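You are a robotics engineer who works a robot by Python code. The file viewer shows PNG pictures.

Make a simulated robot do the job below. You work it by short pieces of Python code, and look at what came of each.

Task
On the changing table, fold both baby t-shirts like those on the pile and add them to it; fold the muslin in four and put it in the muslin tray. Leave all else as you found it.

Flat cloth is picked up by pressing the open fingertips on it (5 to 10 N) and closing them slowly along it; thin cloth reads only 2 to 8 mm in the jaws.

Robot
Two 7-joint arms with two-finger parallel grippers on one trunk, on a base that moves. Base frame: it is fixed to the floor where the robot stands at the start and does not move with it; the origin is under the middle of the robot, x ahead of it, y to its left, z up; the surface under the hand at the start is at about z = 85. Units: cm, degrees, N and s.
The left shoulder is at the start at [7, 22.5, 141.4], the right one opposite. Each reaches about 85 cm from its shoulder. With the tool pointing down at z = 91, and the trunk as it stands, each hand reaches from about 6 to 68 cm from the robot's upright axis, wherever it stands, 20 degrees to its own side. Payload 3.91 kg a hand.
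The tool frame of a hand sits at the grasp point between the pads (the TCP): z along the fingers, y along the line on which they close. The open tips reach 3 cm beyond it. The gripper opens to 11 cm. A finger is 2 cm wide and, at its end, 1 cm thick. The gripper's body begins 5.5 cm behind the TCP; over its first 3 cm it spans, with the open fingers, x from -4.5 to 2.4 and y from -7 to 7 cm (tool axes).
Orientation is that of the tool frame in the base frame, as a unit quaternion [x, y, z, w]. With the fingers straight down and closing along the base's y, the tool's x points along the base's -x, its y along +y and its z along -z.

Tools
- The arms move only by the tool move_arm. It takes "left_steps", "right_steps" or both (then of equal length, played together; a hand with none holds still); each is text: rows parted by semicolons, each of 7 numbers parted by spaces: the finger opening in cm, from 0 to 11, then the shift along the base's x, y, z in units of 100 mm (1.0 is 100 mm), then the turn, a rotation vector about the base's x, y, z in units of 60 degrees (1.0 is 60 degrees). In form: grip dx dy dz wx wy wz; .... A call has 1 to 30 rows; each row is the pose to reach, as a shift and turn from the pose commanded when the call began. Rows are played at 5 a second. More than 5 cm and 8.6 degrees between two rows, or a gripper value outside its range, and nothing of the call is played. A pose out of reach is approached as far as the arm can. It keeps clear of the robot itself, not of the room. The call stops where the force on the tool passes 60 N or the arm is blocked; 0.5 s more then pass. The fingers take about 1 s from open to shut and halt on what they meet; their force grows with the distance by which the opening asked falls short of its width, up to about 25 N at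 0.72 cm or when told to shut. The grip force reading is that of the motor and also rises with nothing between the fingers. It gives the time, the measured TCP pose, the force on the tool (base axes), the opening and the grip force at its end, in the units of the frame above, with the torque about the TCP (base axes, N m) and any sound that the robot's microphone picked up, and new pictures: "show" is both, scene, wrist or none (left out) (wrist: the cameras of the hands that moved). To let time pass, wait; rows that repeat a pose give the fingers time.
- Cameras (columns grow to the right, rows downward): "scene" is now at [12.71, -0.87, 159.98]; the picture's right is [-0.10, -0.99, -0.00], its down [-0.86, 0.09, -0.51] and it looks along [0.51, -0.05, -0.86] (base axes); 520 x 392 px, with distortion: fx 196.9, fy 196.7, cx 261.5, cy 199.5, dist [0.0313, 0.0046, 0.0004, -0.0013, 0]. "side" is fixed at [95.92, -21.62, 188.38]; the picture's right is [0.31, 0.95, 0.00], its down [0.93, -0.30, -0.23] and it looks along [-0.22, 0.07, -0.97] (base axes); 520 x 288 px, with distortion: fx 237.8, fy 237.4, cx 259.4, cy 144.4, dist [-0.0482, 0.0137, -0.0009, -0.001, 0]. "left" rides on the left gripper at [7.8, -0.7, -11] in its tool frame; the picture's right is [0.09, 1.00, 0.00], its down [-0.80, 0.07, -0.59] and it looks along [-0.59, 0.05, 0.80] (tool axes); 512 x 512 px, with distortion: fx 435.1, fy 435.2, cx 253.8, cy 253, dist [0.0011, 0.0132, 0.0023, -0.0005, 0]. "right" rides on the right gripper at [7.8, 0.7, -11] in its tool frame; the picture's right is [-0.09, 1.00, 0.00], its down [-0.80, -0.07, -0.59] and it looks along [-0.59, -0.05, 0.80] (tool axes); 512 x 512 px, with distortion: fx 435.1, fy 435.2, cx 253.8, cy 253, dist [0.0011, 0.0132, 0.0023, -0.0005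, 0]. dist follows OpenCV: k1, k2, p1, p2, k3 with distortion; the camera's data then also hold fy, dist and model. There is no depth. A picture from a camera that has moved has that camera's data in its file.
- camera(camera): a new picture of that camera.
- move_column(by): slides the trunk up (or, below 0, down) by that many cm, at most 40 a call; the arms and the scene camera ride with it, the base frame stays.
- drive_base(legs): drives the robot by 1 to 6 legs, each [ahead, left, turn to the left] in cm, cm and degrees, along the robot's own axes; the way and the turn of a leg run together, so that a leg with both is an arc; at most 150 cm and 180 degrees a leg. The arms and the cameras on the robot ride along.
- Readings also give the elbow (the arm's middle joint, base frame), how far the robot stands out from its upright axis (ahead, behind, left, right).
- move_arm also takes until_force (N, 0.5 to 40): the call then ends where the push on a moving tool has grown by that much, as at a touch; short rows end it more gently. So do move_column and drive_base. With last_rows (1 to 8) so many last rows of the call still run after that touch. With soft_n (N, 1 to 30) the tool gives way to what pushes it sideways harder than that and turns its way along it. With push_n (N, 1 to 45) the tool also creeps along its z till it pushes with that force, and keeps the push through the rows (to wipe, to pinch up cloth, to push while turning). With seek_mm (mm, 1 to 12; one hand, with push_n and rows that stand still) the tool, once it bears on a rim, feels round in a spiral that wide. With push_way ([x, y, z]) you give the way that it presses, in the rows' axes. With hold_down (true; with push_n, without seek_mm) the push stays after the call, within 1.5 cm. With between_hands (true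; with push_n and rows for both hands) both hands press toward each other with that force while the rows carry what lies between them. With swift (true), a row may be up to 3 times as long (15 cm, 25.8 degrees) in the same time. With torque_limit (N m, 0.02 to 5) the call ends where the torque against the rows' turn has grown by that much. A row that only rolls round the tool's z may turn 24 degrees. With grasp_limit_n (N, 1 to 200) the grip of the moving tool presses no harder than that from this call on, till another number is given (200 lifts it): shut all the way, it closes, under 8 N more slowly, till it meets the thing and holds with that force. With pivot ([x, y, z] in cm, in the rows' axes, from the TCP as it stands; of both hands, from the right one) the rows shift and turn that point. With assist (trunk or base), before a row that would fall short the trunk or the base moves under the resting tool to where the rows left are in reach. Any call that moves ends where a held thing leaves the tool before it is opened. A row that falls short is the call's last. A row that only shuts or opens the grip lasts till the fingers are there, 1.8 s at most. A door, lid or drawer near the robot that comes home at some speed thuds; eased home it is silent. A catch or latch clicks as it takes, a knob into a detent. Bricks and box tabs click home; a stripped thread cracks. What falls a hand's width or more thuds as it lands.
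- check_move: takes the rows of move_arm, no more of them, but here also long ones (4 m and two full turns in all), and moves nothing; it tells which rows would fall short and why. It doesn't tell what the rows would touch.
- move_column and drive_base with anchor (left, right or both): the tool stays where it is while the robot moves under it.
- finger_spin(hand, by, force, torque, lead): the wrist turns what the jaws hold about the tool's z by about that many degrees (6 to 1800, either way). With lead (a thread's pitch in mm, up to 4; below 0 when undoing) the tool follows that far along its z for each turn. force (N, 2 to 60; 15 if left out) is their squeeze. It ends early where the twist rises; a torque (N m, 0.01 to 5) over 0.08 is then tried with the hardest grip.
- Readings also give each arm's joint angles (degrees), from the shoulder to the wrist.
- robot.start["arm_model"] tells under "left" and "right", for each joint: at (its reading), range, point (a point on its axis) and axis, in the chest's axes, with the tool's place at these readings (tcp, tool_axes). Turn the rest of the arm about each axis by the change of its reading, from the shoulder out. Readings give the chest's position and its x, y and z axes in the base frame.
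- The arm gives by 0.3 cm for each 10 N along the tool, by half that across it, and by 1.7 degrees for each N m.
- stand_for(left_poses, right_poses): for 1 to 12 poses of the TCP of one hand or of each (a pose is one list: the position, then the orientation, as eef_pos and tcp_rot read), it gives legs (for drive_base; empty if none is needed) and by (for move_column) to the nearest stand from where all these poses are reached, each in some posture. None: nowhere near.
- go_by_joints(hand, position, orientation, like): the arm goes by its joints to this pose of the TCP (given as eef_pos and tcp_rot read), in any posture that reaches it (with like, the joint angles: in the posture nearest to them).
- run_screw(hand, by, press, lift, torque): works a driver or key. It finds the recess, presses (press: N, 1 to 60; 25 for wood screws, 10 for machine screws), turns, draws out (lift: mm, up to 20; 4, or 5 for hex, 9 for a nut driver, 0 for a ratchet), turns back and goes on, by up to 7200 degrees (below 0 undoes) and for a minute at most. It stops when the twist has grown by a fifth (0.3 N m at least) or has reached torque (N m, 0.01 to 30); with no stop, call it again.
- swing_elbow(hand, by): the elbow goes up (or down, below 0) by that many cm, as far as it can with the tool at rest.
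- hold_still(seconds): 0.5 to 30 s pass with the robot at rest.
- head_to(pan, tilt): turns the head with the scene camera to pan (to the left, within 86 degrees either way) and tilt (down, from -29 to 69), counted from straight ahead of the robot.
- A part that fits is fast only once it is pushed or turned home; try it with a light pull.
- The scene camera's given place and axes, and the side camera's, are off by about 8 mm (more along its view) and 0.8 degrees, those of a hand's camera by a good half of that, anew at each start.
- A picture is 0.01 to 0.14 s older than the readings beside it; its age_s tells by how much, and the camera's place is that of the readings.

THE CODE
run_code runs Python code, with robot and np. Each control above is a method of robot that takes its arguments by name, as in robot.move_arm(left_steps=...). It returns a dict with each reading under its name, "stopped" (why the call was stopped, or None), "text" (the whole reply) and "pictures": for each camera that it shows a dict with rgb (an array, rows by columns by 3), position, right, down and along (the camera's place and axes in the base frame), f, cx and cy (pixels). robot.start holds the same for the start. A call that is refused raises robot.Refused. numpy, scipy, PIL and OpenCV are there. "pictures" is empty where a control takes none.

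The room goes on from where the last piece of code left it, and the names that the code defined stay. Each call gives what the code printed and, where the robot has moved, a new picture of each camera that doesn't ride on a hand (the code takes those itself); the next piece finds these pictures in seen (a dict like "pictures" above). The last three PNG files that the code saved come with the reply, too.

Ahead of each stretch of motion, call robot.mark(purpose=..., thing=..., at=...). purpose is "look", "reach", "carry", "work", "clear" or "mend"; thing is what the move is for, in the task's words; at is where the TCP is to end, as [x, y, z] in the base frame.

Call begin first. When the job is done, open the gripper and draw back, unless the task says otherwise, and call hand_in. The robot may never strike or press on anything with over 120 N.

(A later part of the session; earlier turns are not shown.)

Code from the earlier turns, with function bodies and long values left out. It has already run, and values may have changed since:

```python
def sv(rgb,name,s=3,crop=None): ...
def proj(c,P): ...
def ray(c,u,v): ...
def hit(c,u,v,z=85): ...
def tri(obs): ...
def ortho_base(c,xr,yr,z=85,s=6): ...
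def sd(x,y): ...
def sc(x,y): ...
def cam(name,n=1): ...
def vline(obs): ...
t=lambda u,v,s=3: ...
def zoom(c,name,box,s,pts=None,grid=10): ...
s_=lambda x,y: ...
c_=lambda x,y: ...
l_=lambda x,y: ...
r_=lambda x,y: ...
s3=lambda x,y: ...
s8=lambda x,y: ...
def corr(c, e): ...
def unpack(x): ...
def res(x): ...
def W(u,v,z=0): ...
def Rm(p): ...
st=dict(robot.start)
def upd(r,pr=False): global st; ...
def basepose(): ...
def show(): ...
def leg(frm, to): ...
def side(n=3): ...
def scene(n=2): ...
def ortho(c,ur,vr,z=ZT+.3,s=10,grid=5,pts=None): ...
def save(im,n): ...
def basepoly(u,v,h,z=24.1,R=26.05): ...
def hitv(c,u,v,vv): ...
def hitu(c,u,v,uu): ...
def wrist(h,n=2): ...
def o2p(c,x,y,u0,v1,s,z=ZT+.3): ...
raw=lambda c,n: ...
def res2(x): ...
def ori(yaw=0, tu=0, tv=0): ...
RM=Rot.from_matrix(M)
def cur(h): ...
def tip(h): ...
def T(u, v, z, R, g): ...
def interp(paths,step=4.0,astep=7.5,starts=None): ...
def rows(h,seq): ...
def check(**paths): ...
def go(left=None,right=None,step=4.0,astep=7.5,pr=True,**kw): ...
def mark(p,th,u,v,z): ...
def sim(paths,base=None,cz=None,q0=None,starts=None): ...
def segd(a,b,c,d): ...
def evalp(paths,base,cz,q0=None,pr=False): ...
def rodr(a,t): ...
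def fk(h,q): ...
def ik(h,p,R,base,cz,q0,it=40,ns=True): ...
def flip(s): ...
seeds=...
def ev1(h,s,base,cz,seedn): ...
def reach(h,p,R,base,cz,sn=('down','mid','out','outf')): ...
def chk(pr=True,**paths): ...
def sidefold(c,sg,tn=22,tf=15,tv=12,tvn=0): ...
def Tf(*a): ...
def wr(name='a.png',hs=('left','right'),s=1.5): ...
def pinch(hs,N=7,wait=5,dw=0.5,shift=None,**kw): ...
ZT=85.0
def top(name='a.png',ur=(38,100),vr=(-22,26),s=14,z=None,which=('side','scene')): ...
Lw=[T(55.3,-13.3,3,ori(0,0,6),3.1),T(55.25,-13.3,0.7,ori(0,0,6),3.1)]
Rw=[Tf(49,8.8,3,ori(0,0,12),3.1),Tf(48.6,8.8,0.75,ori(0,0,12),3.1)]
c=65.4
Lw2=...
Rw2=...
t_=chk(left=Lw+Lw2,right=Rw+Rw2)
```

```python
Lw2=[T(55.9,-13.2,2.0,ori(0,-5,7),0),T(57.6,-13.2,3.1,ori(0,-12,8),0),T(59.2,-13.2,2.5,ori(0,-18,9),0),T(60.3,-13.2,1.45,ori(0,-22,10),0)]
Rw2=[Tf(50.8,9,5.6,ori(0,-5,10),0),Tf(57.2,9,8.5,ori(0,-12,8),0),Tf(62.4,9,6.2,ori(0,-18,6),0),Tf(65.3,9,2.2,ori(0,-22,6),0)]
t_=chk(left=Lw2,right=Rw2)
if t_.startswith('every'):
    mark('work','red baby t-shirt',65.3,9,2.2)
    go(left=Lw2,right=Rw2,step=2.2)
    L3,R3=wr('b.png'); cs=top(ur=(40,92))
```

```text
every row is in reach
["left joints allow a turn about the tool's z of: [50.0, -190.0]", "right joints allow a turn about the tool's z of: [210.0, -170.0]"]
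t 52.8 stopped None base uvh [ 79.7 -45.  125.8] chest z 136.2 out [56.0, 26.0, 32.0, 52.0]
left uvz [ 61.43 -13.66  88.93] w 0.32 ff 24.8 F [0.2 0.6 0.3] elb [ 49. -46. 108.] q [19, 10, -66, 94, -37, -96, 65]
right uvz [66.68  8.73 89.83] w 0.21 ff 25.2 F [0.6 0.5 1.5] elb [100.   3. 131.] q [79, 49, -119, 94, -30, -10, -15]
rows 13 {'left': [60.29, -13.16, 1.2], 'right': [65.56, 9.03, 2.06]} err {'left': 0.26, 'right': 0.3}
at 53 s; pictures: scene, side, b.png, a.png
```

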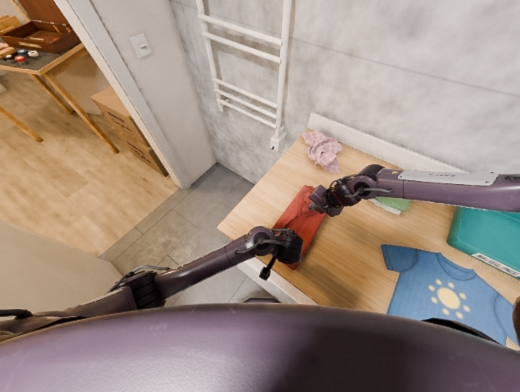

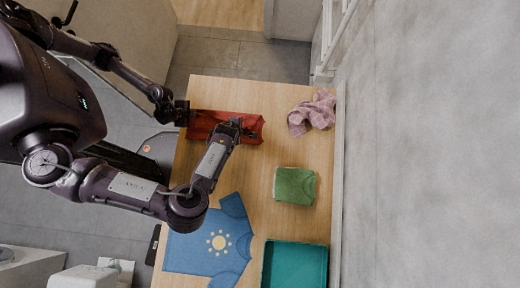

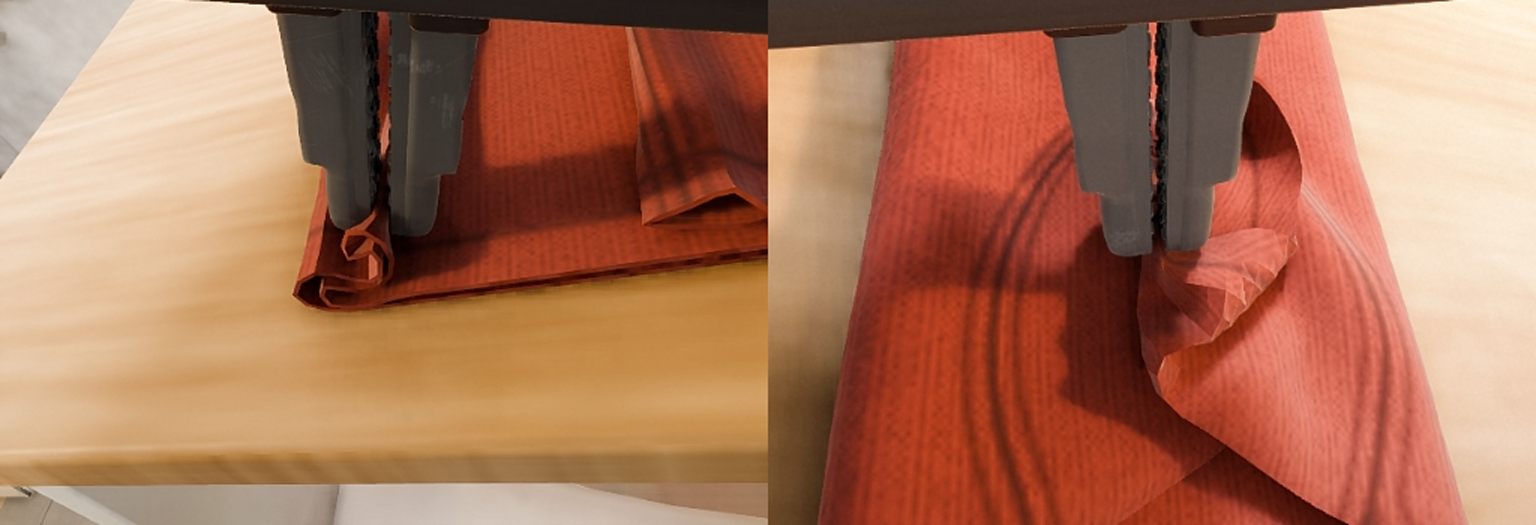

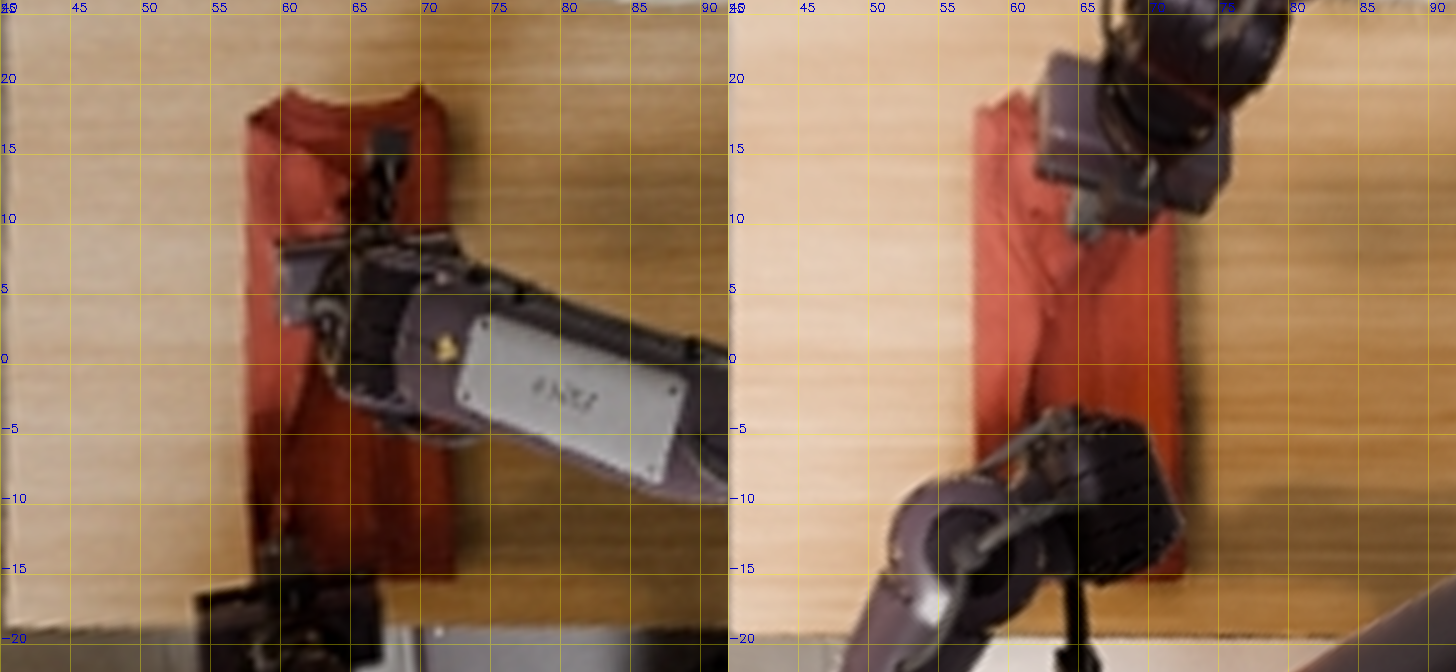

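```python
mark('clear','red baby t-shirt',63,9,2.5)
go(left=[T(60.3,-13.2,1.7,ori(0,-20,10),1.3),T(60.1,-13.2,2.3,ori(0,-10,10),2.6),T(59.9,-13.2,2.1,ori(0,0,10),3.4)],
   right=[Tf(65.5,9,2.4,ori(0,-20,6),1.3),Tf(64.6,9,3.2,ori(0,-10,6),2.6),Tf(62.6,9,2.9,ori(0,0,6),3.6)],step=2)
L3,R3=wr('b.png')
```

```text
["left joints allow a turn about the tool's z of: [250.0, -240.0]", "right joints allow a turn about the tool's z of: [200.0, -180.0]"]
t 54.4 stopped None base uvh [ 79.7 -45.  125.8] chest z 136.2 out [61.0, 26.0, 29.0, 42.0]
left uvz [ 59.88 -13.74  90.12] w 3.36 ff 0.0 F [ 1.2 -1.1 -0.3] elb [ 57. -51. 106.] q [-1, 2, -32, 100, -48, -87, 44]
right uvz [62.49  8.69 90.85] w 3.59 ff 0.2 F [3.  0.1 1.1] elb [ 87.   3. 132.] q [83, 26, -117, 76, -59, -5, -2]
rows 5 {'left': [59.89, -13.22, 2.17], 'right': [62.5, 8.99, 2.87]} err {'left': 0.07, 'right': 0.11}
at 55 s; pictures: scene, side, b.png
```

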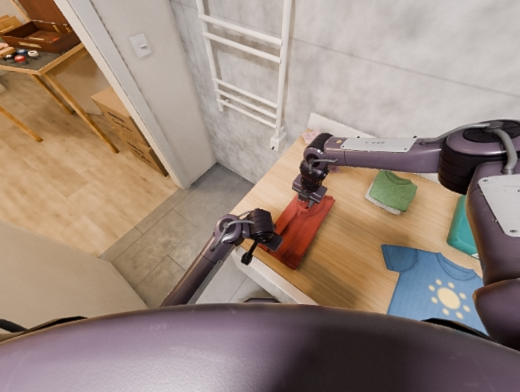

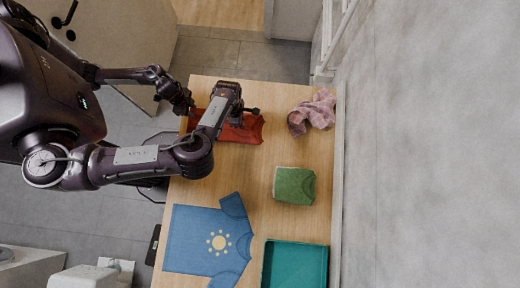

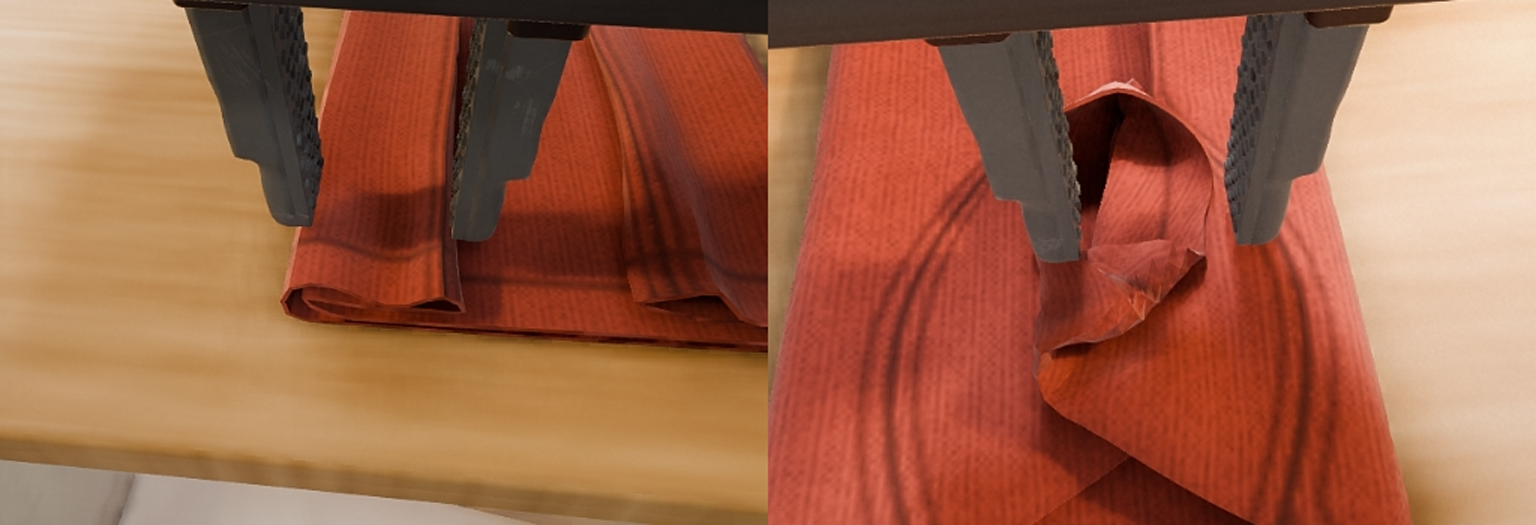

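```python
Lw=[T(59.8,-13.3,3.2,ori(0,2,10),3.6),T(59.3,-13.6,4.5,ori(-6,4,10),3.6),T(58.5,-14.5,6,ori(-20,8,10),3.6),T(58,-15,7,ori(-28,10,10),3.6)]
Rw=[Tf(62.2,8.6,2.15,ori(0,10,6),3.6),Tf(65,8.6,2.15,ori(0,12,6),3.6),Tf(72.2,8.8,2.2,ori(0,10,6),3.6),Tf(74.5,8,6,ori(-8,5,6),3.6)]
t_=chk(left=Lw,right=Rw)
if t_.startswith('every'):
    mark('work','red baby t-shirt',74.5,8,6)
    go(left=Lw,right=Rw,step=1.6)
    L3,R3=wr('b.png'); cs=top(ur=(40,92))
```

```text
every row is in reach
["left joints allow a turn about the tool's z of: [0.0, -30.0]", "right joints allow a turn about the tool's z of: [170.0, -190.0]"]
t 58.7 stopped None base uvh [ 79.7 -45.  125.8] chest z 136.4 out [53.0, 26.0, 29.0, 50.0]
left uvz [ 57.48 -15.46  94.84] w 3.66 ff 0.0 F [ 0.9  0.4 -2.4] elb [ 65. -53. 107.] q [-13, -8, -22, 112, -3, -96, -41]
right uvz [74.21  7.7  93.95] w 3.59 ff 0.1 F [1.2 0.3 1.1] elb [ 97.   4. 135.] q [88, 44, -119, 97, -64, -11, 6]
rows 12 {'left': [58.0, -14.95, 6.93], 'right': [74.46, 8.03, 5.98]} err {'left': 0.09, 'right': 0.04}
at 59 s; pictures: scene, side, b.png, a.png
```

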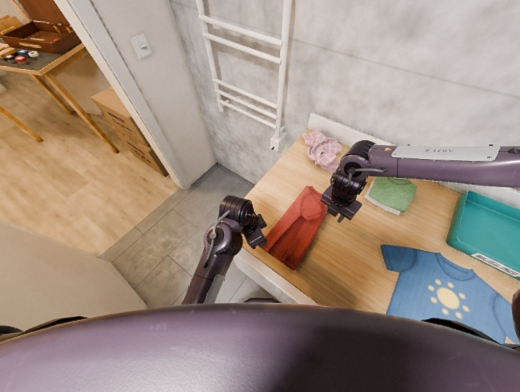

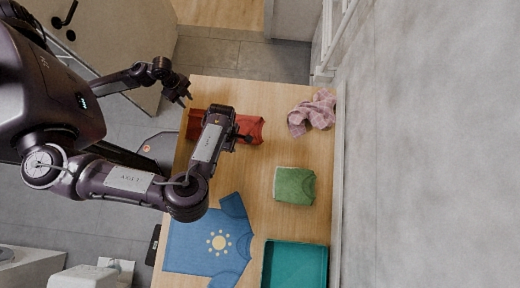

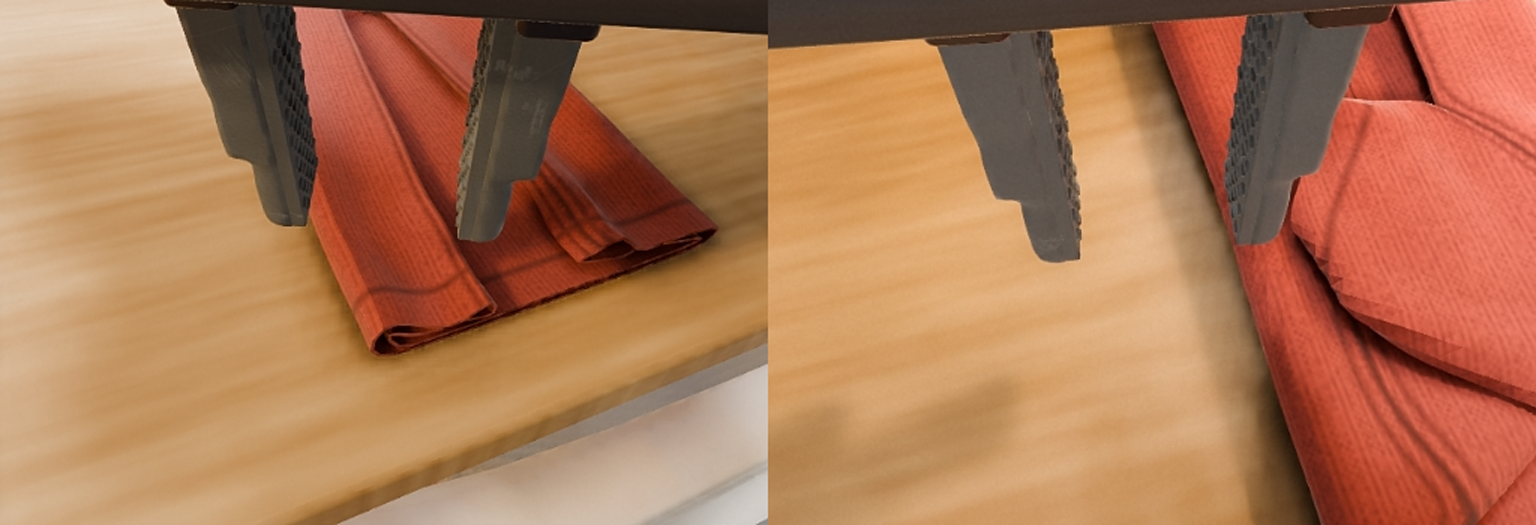

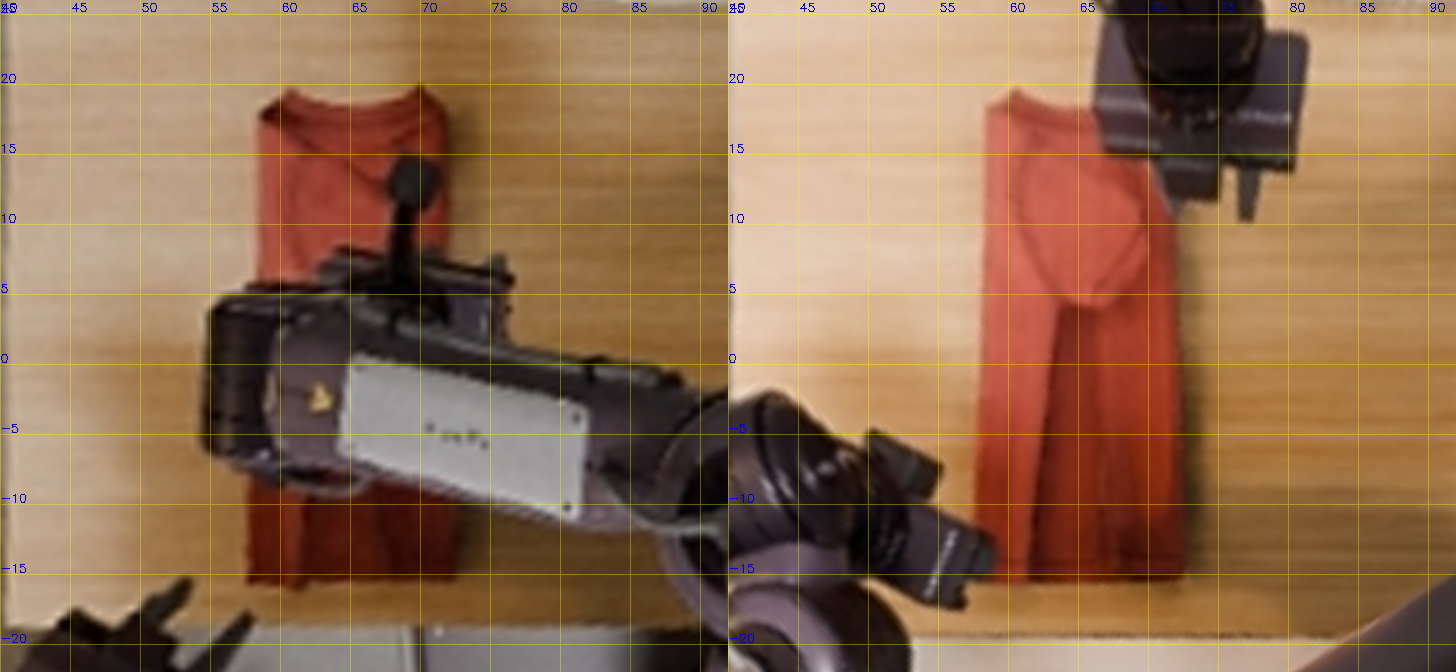

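```python
def hemup(c=65.1,v0=-15.3,v1=14.9,half=5.3,lean=10):
    o={}
    for h,sg in(('left',-1),('right',1)):
        u=c+sg*half; y=sg*90; tu=-sg*lean
        o[h]=[T(u,v0+1.6,4,ori(y,tu,7),3.6),T(u,v0+1.6,.4,ori(y,tu,7),3.6),T(u,v0+7,9,ori(y,tu,3),0),T(u,2,13.5,ori(y,tu,0),0),T(u,v1-4,9.5,ori(y,tu,-3),0),T(u,v1,3,ori(y,tu,-5),0),T(u,v1+4.5,2.8,ori(y,tu,10),3)]
    return o
HU=hemup()
car=[T(65,4,4,ori(90,0,10),5),T(65,4,.5,ori(90,0,10),5),T(68,10,20,ori(120,0,10),0),T(78,25,24,ori(200,0,20),0),T(88,43,20,ori(270,0,35),0),T(88,36,12,ori(270,0,35),0),T(88,29,5,ori(270,0,35),0)]
seeds['o90']=[85,40,-115,90,-60,0,68]
for b in [(64,-44,90),(66,-44,95),(68,-44,100),(70,-44,100)]:
    for cz in (116,122,128):
        print(b,cz,ev1('left',HU['left'],b,cz,['o90']),ev1('left',HU['left'],b,cz,['down']),ev1('right',HU['right'],b,cz,['o90']),ev1('right',car,b,cz,['o90']))
```

```text
(64, -44, 90) 116 (21, 'o90') (-1, 'down') (8, 'o90') (-1, 'o90')
(64, -44, 90) 122 (23, 'o90') (-1, 'down') (23, 'o90') (-1, 'o90')
(64, -44, 90) 128 (23, 'o90') (-1, 'down') (22, 'o90') (-1, 'o90')
(66, -44, 95) 116 (19, 'o90') (-1, 'down') (-1, 'o90') (-1, 'o90')
(66, -44, 95) 122 (18, 'o90') (-1, 'down') (22, 'o90') (-1, 'o90')
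(66, -44, 95) 128 (15, 'o90') (-1, 'down') (22, 'o90') (-1, 'o90')
(68, -44, 100) 116 (11, 'o90') (-1, 'down') (-1, 'o90') (2, 'o90')
(68, -44, 100) 122 (9, 'o90') (-1, 'down') (22, 'o90') (14, 'o90')
(68, -44, 100) 128 (5, 'o90') (-1, 'down') (22, 'o90') (17, 'o90')
(70, -44, 100) 116 (13, 'o90') (-1, 'down') (-1, 'o90') (2, 'o90')
(70, -44, 100) 122 (12, 'o90') (-1, 'down') (23, 'o90') (13, 'o90')
(70, -44, 100) 128 (9, 'o90') (-1, 'down') (23, 'o90') (17, 'o90')
at 59 s; pictures: none, as the robot has not moved
```

```python
def gbj(h,wp,like):
    p,R,g=wp
    r=upd(robot.go_by_joints(hand=h,position=W(*p).round(3).tolist(),orientation=(RM*R).as_quat().round(5).tolist(),like=[float(x) for x in like])); show(); return r
mark('reach','red baby t-shirt',59.8,-13.7,15)
r=upd(robot.drive_base(legs=[leg(basepose(),(69,-44.3,100))]),1); print(r['text'].splitlines()[-1])
wp=T(59.6,-13.7,15,ori(-90,10,7),3.6)
q,e,Pj=ik('left',wp[0],wp[1],basepose(),st['chest position'][2],seeds['o90'],it=60); print(q.round(),e,Pj[3].round())
gbj('left',wp,q)
```

```text
t 61.6 stopped None base uvh [ 69.2 -44.  100.1] chest z 136.38 out [53.0, 26.0, 28.0, 50.0]
left uvz [61.62 -8.08 94.84] w 3.66 ff 0.1 F [ 0.8 -2.5  1. ] elb [ 50. -45. 107.] q [-12, -6, -27, 112, 11, -96, -50]
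right uvz [86.76  5.52 93.99] w 3.59 ff 0.1 F [ 0.5 -0.6  1.1] elb [106.  -8. 135.] q [88, 44, -119, 97, -65, -11, 6]
head pan, tilt: [0.0, 58.0]
[  96.   31. -114.  130.  -60.  -15.   85.] 0.007323458362373005 [ 27. -17. 138.]
t 66.2 stopped None base uvh [ 69.1 -44.  100.1] chest z 136.43 out [53.0, 26.0, 44.0, 50.0]
left uvz [ 59.04 -14.09 102.96] w 3.66 ff 0.0 F [ 1.4 -2.   0.7] elb [ 27. -17. 137.] q [94, 32, -111, 131, -62, -17, 85]
right uvz [86.76  5.52 93.97] w 3.59 ff 0.1 F [ 1.9 -0.7  2.6] elb [106.  -8. 135.] q [88, 45, -119, 97, -64, -11, 6]
at 66 s; pictures: scene, side
```

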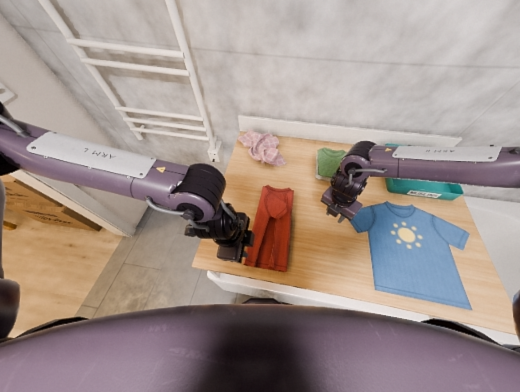

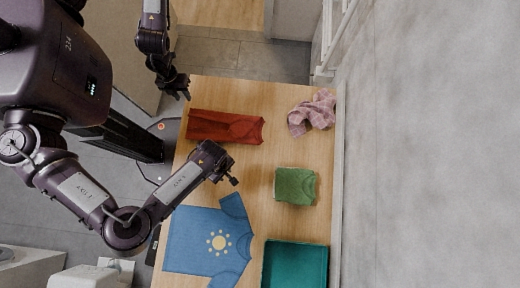

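```python
cs=top(ur=(50,80),s=20)
Rw=[T(70.8,-13.7,15,ori(90,-10,7),3.6)]
t_=chk(right=Rw)
if t_.startswith('every'):
    mark('reach','red baby t-shirt',70.8,-13.7,4)
    go(right=Rw,astep=8.3)
    upd(robot.move_column(by=-11),1)
    L3,R3=wr('b.png')
    save(np.hstack([ortho(L3,(54,76),(-21,-7),z=ZT+.5,s=35,grid=2),ortho(R3,(54,76),(-21,-7),z=ZT+.5,s=35,grid=2)]),'c.png')
```

```text
every row is in reach
["right joints allow a turn about the tool's z of: [60.0, -290.0]"]
t 68.4 stopped None base uvh [ 69.1 -44.  100.1] chest z 136.24 out [40.0, 26.0, 44.0, 46.0]
left uvz [ 59.   -14.06 102.95] w 3.66 ff 0.2 F [ 1.   0.  -0.3] elb [ 27. -17. 137.] q [94, 32, -111, 131, -62, -17, 85]
right uvz [ 71.27 -14.06 103.01] w 3.59 ff 0.1 F [0.9 0.4 0.6] elb [102.  -6. 133.] q [85, 36, -104, 137, -74, -25, 108]
rows 8 {'right': [70.75, -13.7, 15.08]} err {'right': 0.09}
t 70.4 stopped None base uvh [ 69.1 -44.  100.1] chest z 125.35 out [40.0, 26.0, 44.0, 46.0]
left uvz [ 59.04 -14.04  92.  ] w 3.66 ff 0.1 F [-0.9 -0.1  0.4] elb [ 27. -17. 126.] q [94, 32, -111, 131, -62, -17, 85]
right uvz [ 71.23 -14.05  92.04] w 3.59 ff 0.0 F [0.3 0.  1.9] elb [102.  -6. 123.] q [85, 36, -104, 137, -73, -25, 107]
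at 70 s; pictures: scene, side, a.png, b.png, c.png
```

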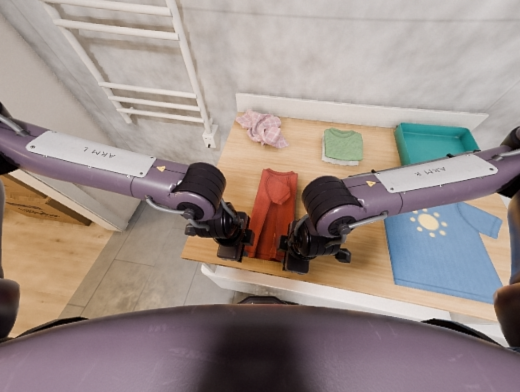

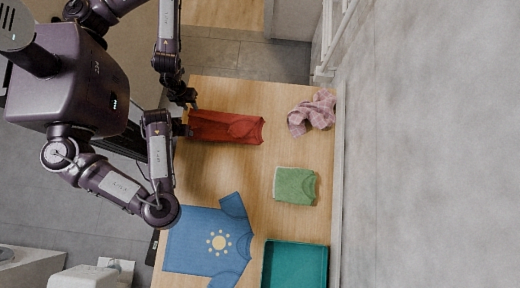

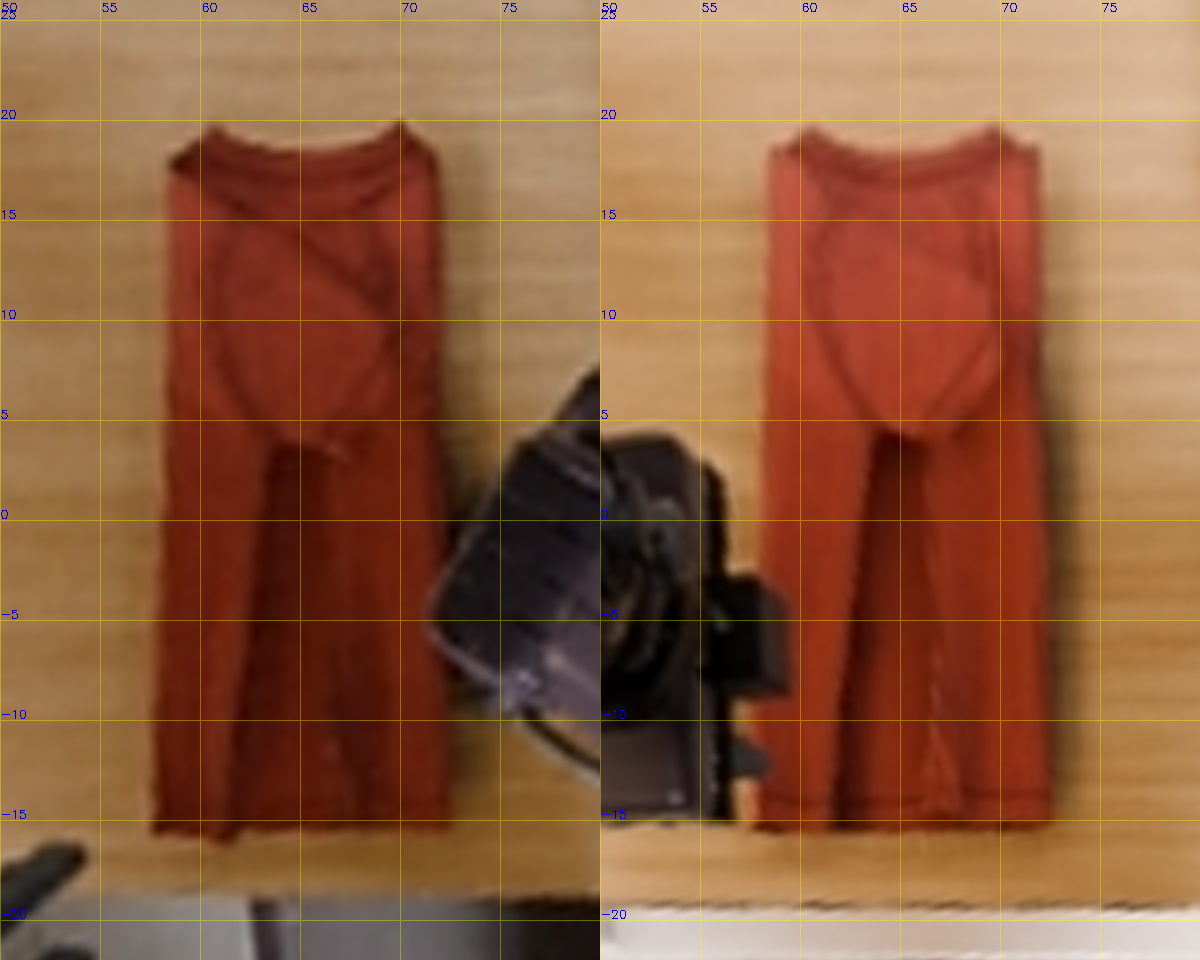

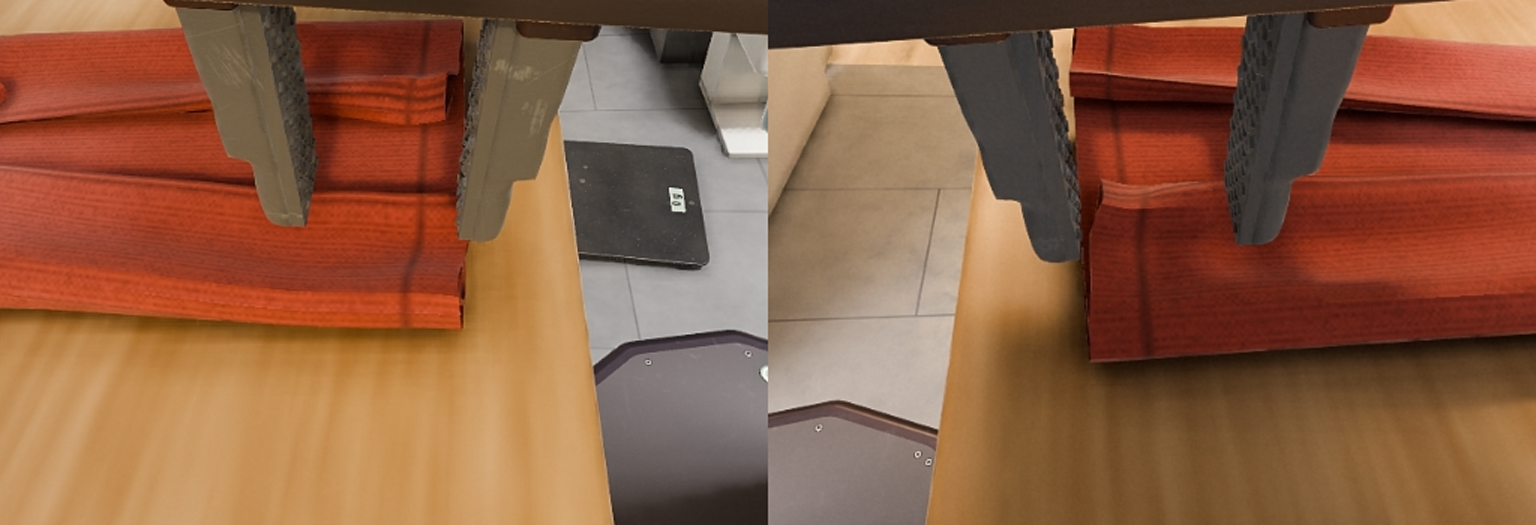

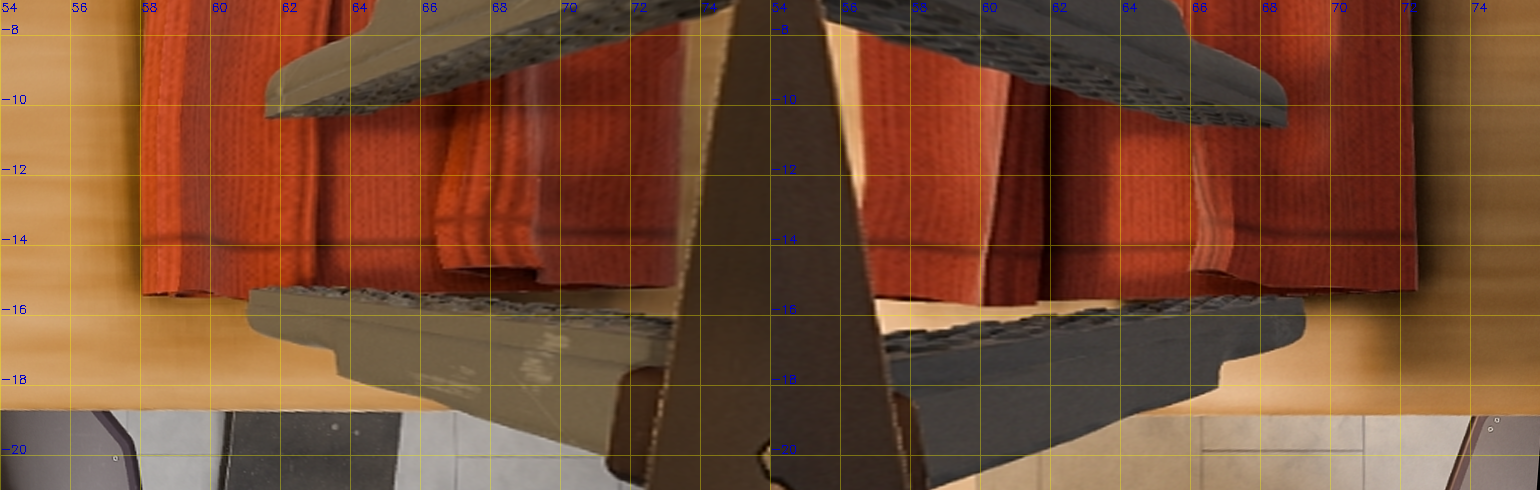

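```python
mark('reach','red baby t-shirt',70.3,-14,0.4)
go(left=[T(60.3,-14.0,1.0,ori(-90,8,7),3.6)],right=[T(70.3,-14.0,1.0,ori(90,-8,7),3.6)],step=2,pr=False)
pinch(['left','right'],wait=4,dw=0.4,shift={'left':[0,1.5,0],'right':[0,1.5,0]})
L3,R3=wr('b.png')
```

```text
["left joints allow a turn about the tool's z of: [270.0, -90.0]", "right joints allow a turn about the tool's z of: [70.0, -290.0]"]
["left joints allow a turn about the tool's z of: [270.0, -100.0]", "right joints allow a turn about the tool's z of: [70.0, -290.0]"]
t 75.6 stopped None base uvh [ 69.1 -44.  100.1] chest z 125.36 out [42.0, 26.0, 41.0, 45.0]
left uvz [ 60.08 -12.8   88.34] w 0.46 ff 25.1 F [ 1.8 -3.2  9.3] elb [ 29. -16. 124.] q [89, 26, -114, 124, -61, -20, 82]
right uvz [ 70.64 -12.89  88.42] w 0.41 ff 7.3 F [ 0.1 -2.8  5.8] elb [100.  -5. 121.] q [81, 34, -107, 130, -71, -29, 102]
{'left': [60.49, -12.43, 0.39], 'right': [70.22, -12.53, 0.47]}
at 76 s; pictures: scene, side, b.png
```

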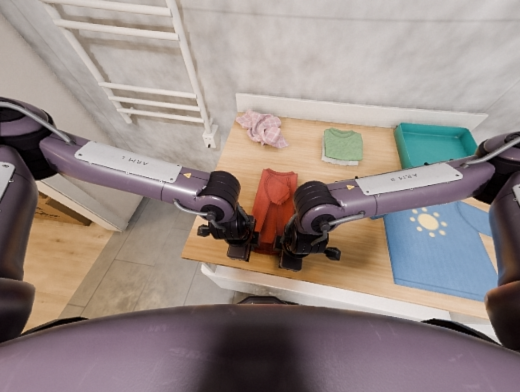

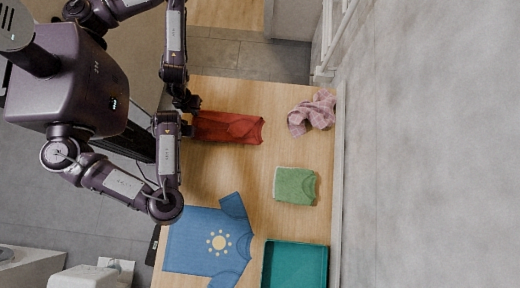

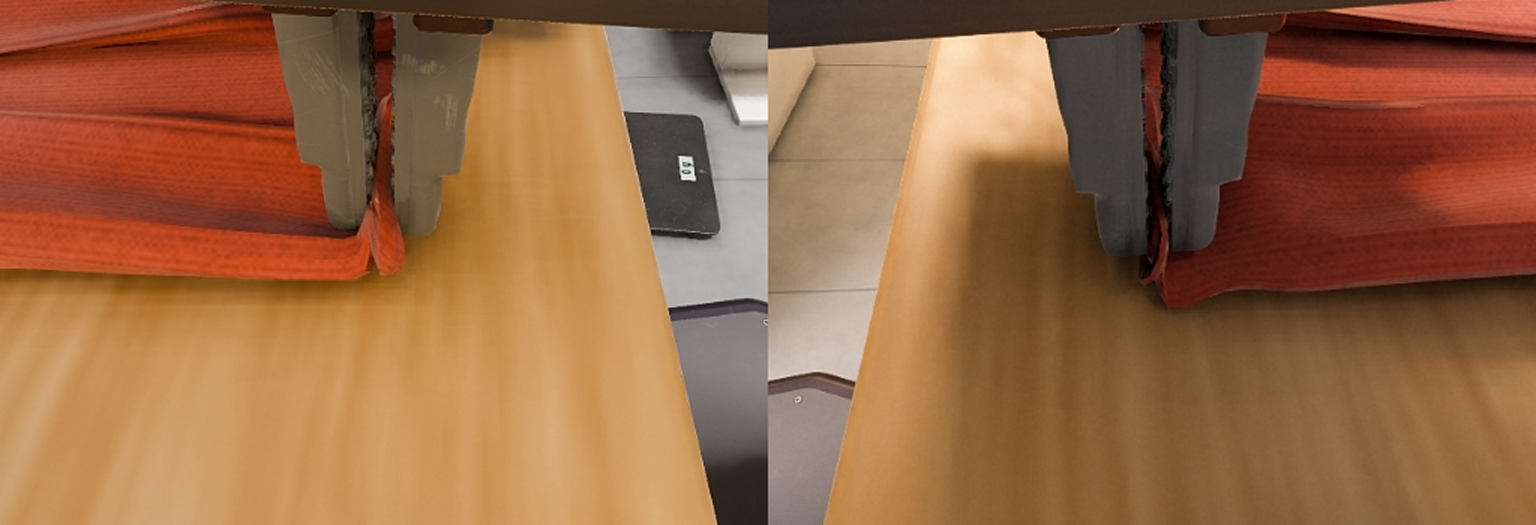

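```python
def both(v,z,tv,g,ul=60.3,ur=70.4,lean=8): return T(ul,v,z,ori(-90,lean,tv),g),T(ur,v,z,ori(90,-lean,tv),g)
for tvend in (-15,-10,-5,0):
    ws=[both(-8,6.5,5,0),both(-2,11.5,2,0),both(3,13,0,0),both(8,11,tvend/3,0),both(12.5,7,tvend*2/3,0),both(15,3.3,tvend,0)]
    Lw=[w[0] for w in ws];Rw=[w[1] for w in ws]
    t_=chk(left=Lw,right=Rw)
    if t_.startswith('every'): break
print(tvend)
if t_.startswith('every'):
    mark('work','red baby t-shirt',70.4,15,3.3)
    go(left=Lw,right=Rw,step=2.6)
    L3,R3=wr('b.png'); cs=top(ur=(50,80),s=20)
```

```text
left hand would fall short: row 6 (row 6: joint 3 at its end (1 is at the shoulder); short by 2.8 cm and 3.0 degrees; another posture of the arm reaches the last pose; with assist the robot looks for a place from which the rows are in reach)
left hand would fall short: row 6 (row 6: joint 3 at its end (1 is at the shoulder); short by 0.8 cm and 1.0 degrees; another posture of the arm reaches the last pose; with assist the robot looks for a place from which the rows are in reach)
every row is in reach
-5
["left joints allow a turn about the tool's z of: [240.0, -70.0]", "right joints allow a turn about the tool's z of: [120.0, -250.0]"]
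t 80.5 stopped None base uvh [ 69.1 -44.  100.1] chest z 125.46 out [68.0, 26.0, 29.0, 39.0]
left uvz [59.77 15.27 91.05] w 0.46 ff 24.8 F [ 1.8 -0.5 -1.4] elb [ 48. -11. 124.] q [90, -12, -127, 32, -67, 40, 41]
right uvz [70.89 15.32 91.05] w 0.39 ff 6.4 F [ 1.  -0.3  0.9] elb [ 94.  -3. 126.] q [94, 20, -114, 66, -66, 20, 59]
rows 18 {'left': [60.19, 15.0, 3.09], 'right': [70.47, 15.09, 3.09]} err {'left': 0.24, 'right': 0.23}
at 81 s; pictures: scene, side, b.png, a.png
```

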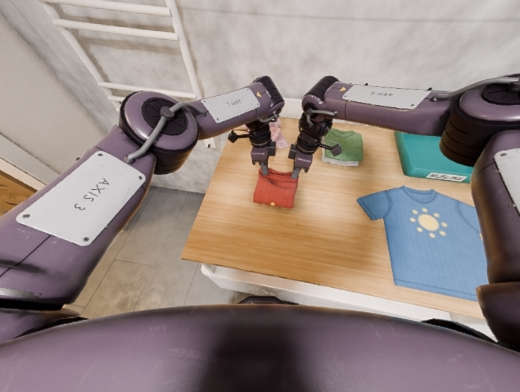

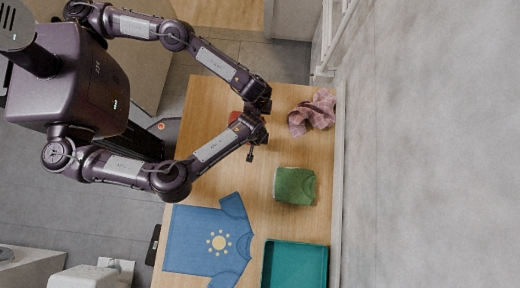

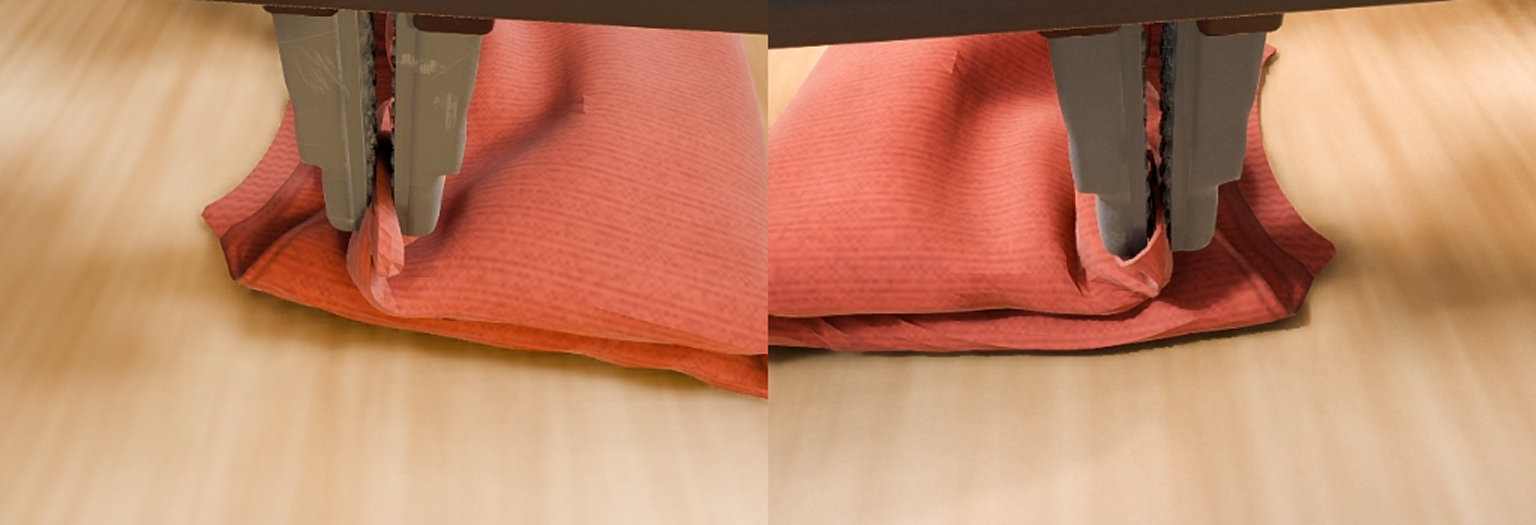

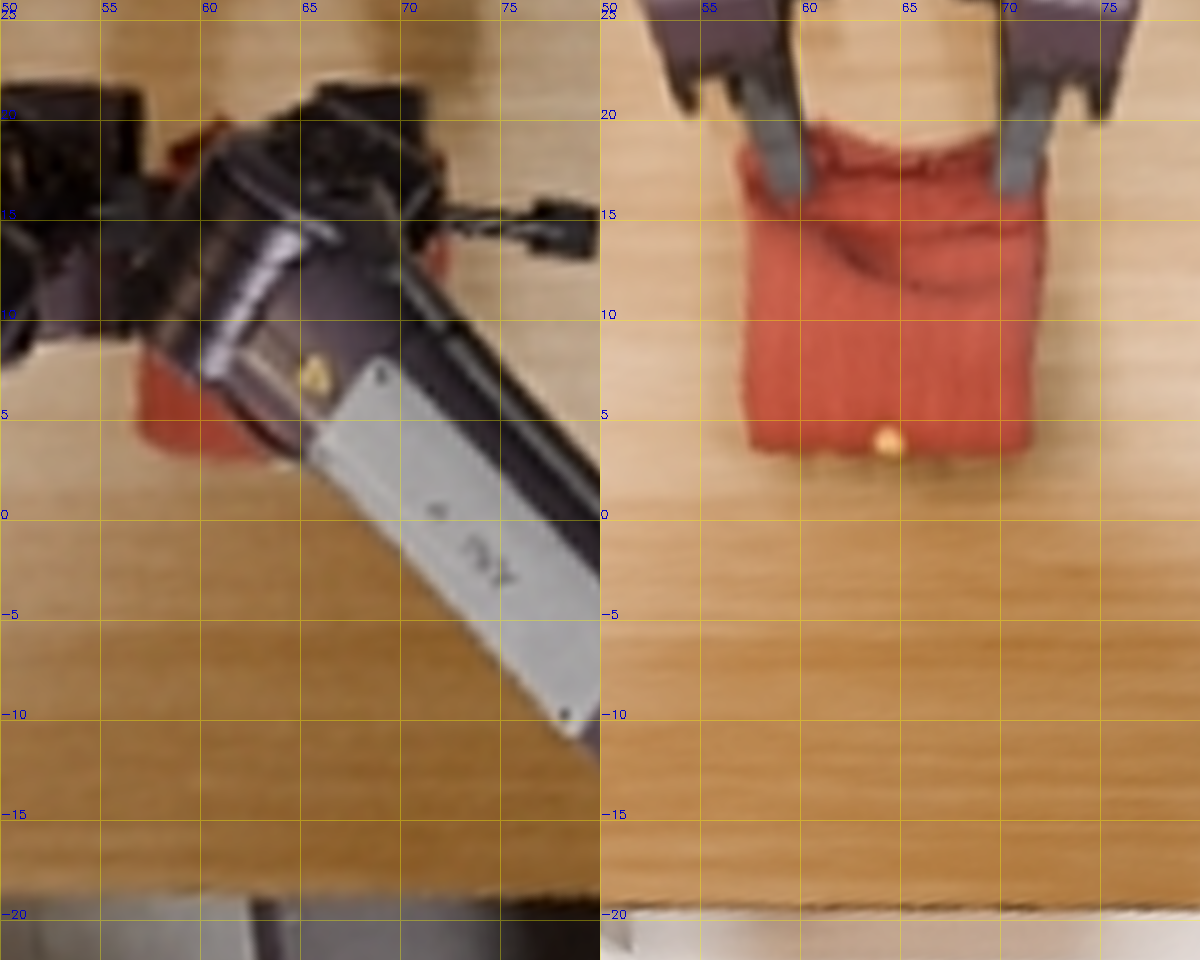

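```python
ws=[both(15,3.0,-3,1.4),both(14.6,3.1,4,3.2),both(15,2.8,10,3.2),both(19.6,2.7,12,3.2),both(20.5,6.5,16,3.2)]
Lw=[w[0] for w in ws];Rw=[w[1] for w in ws]
t_=chk(left=Lw,right=Rw)
if t_.startswith('every'):
    mark('clear','red baby t-shirt',70.4,20.5,6.5)
    go(left=Lw,right=Rw,step=1.6)
    L3,R3=wr('b.png'); cs=top(ur=(50,80),s=20,z=ZT+1.5)
```

```text
every row is in reach
["left joints allow a turn about the tool's z of: [250.0, -210.0]", "right joints allow a turn about the tool's z of: [120.0, -250.0]"]
t 83.5 stopped None base uvh [ 69.1 -44.  100.1] chest z 125.38 out [69.0, 26.0, 30.0, 42.0]
left uvz [60.01 19.6  94.38] w 3.15 ff 0.0 F [-0.2 -0.8 -1.1] elb [ 41. -11. 127.] q [94, 3, -112, 56, -57, 9, 48]
right uvz [70.86 19.64 94.36] w 3.17 ff 0.0 F [1.4 0.5 0.5] elb [ 97.  -4. 128.] q [98, 26, -114, 78, -57, 0, 63]
rows 9 {'left': [60.43, 20.41, 6.52], 'right': [70.44, 20.44, 6.5]} err {'left': 0.14, 'right': 0.06}
at 83 s; pictures: scene, side, b.png, a.png
```

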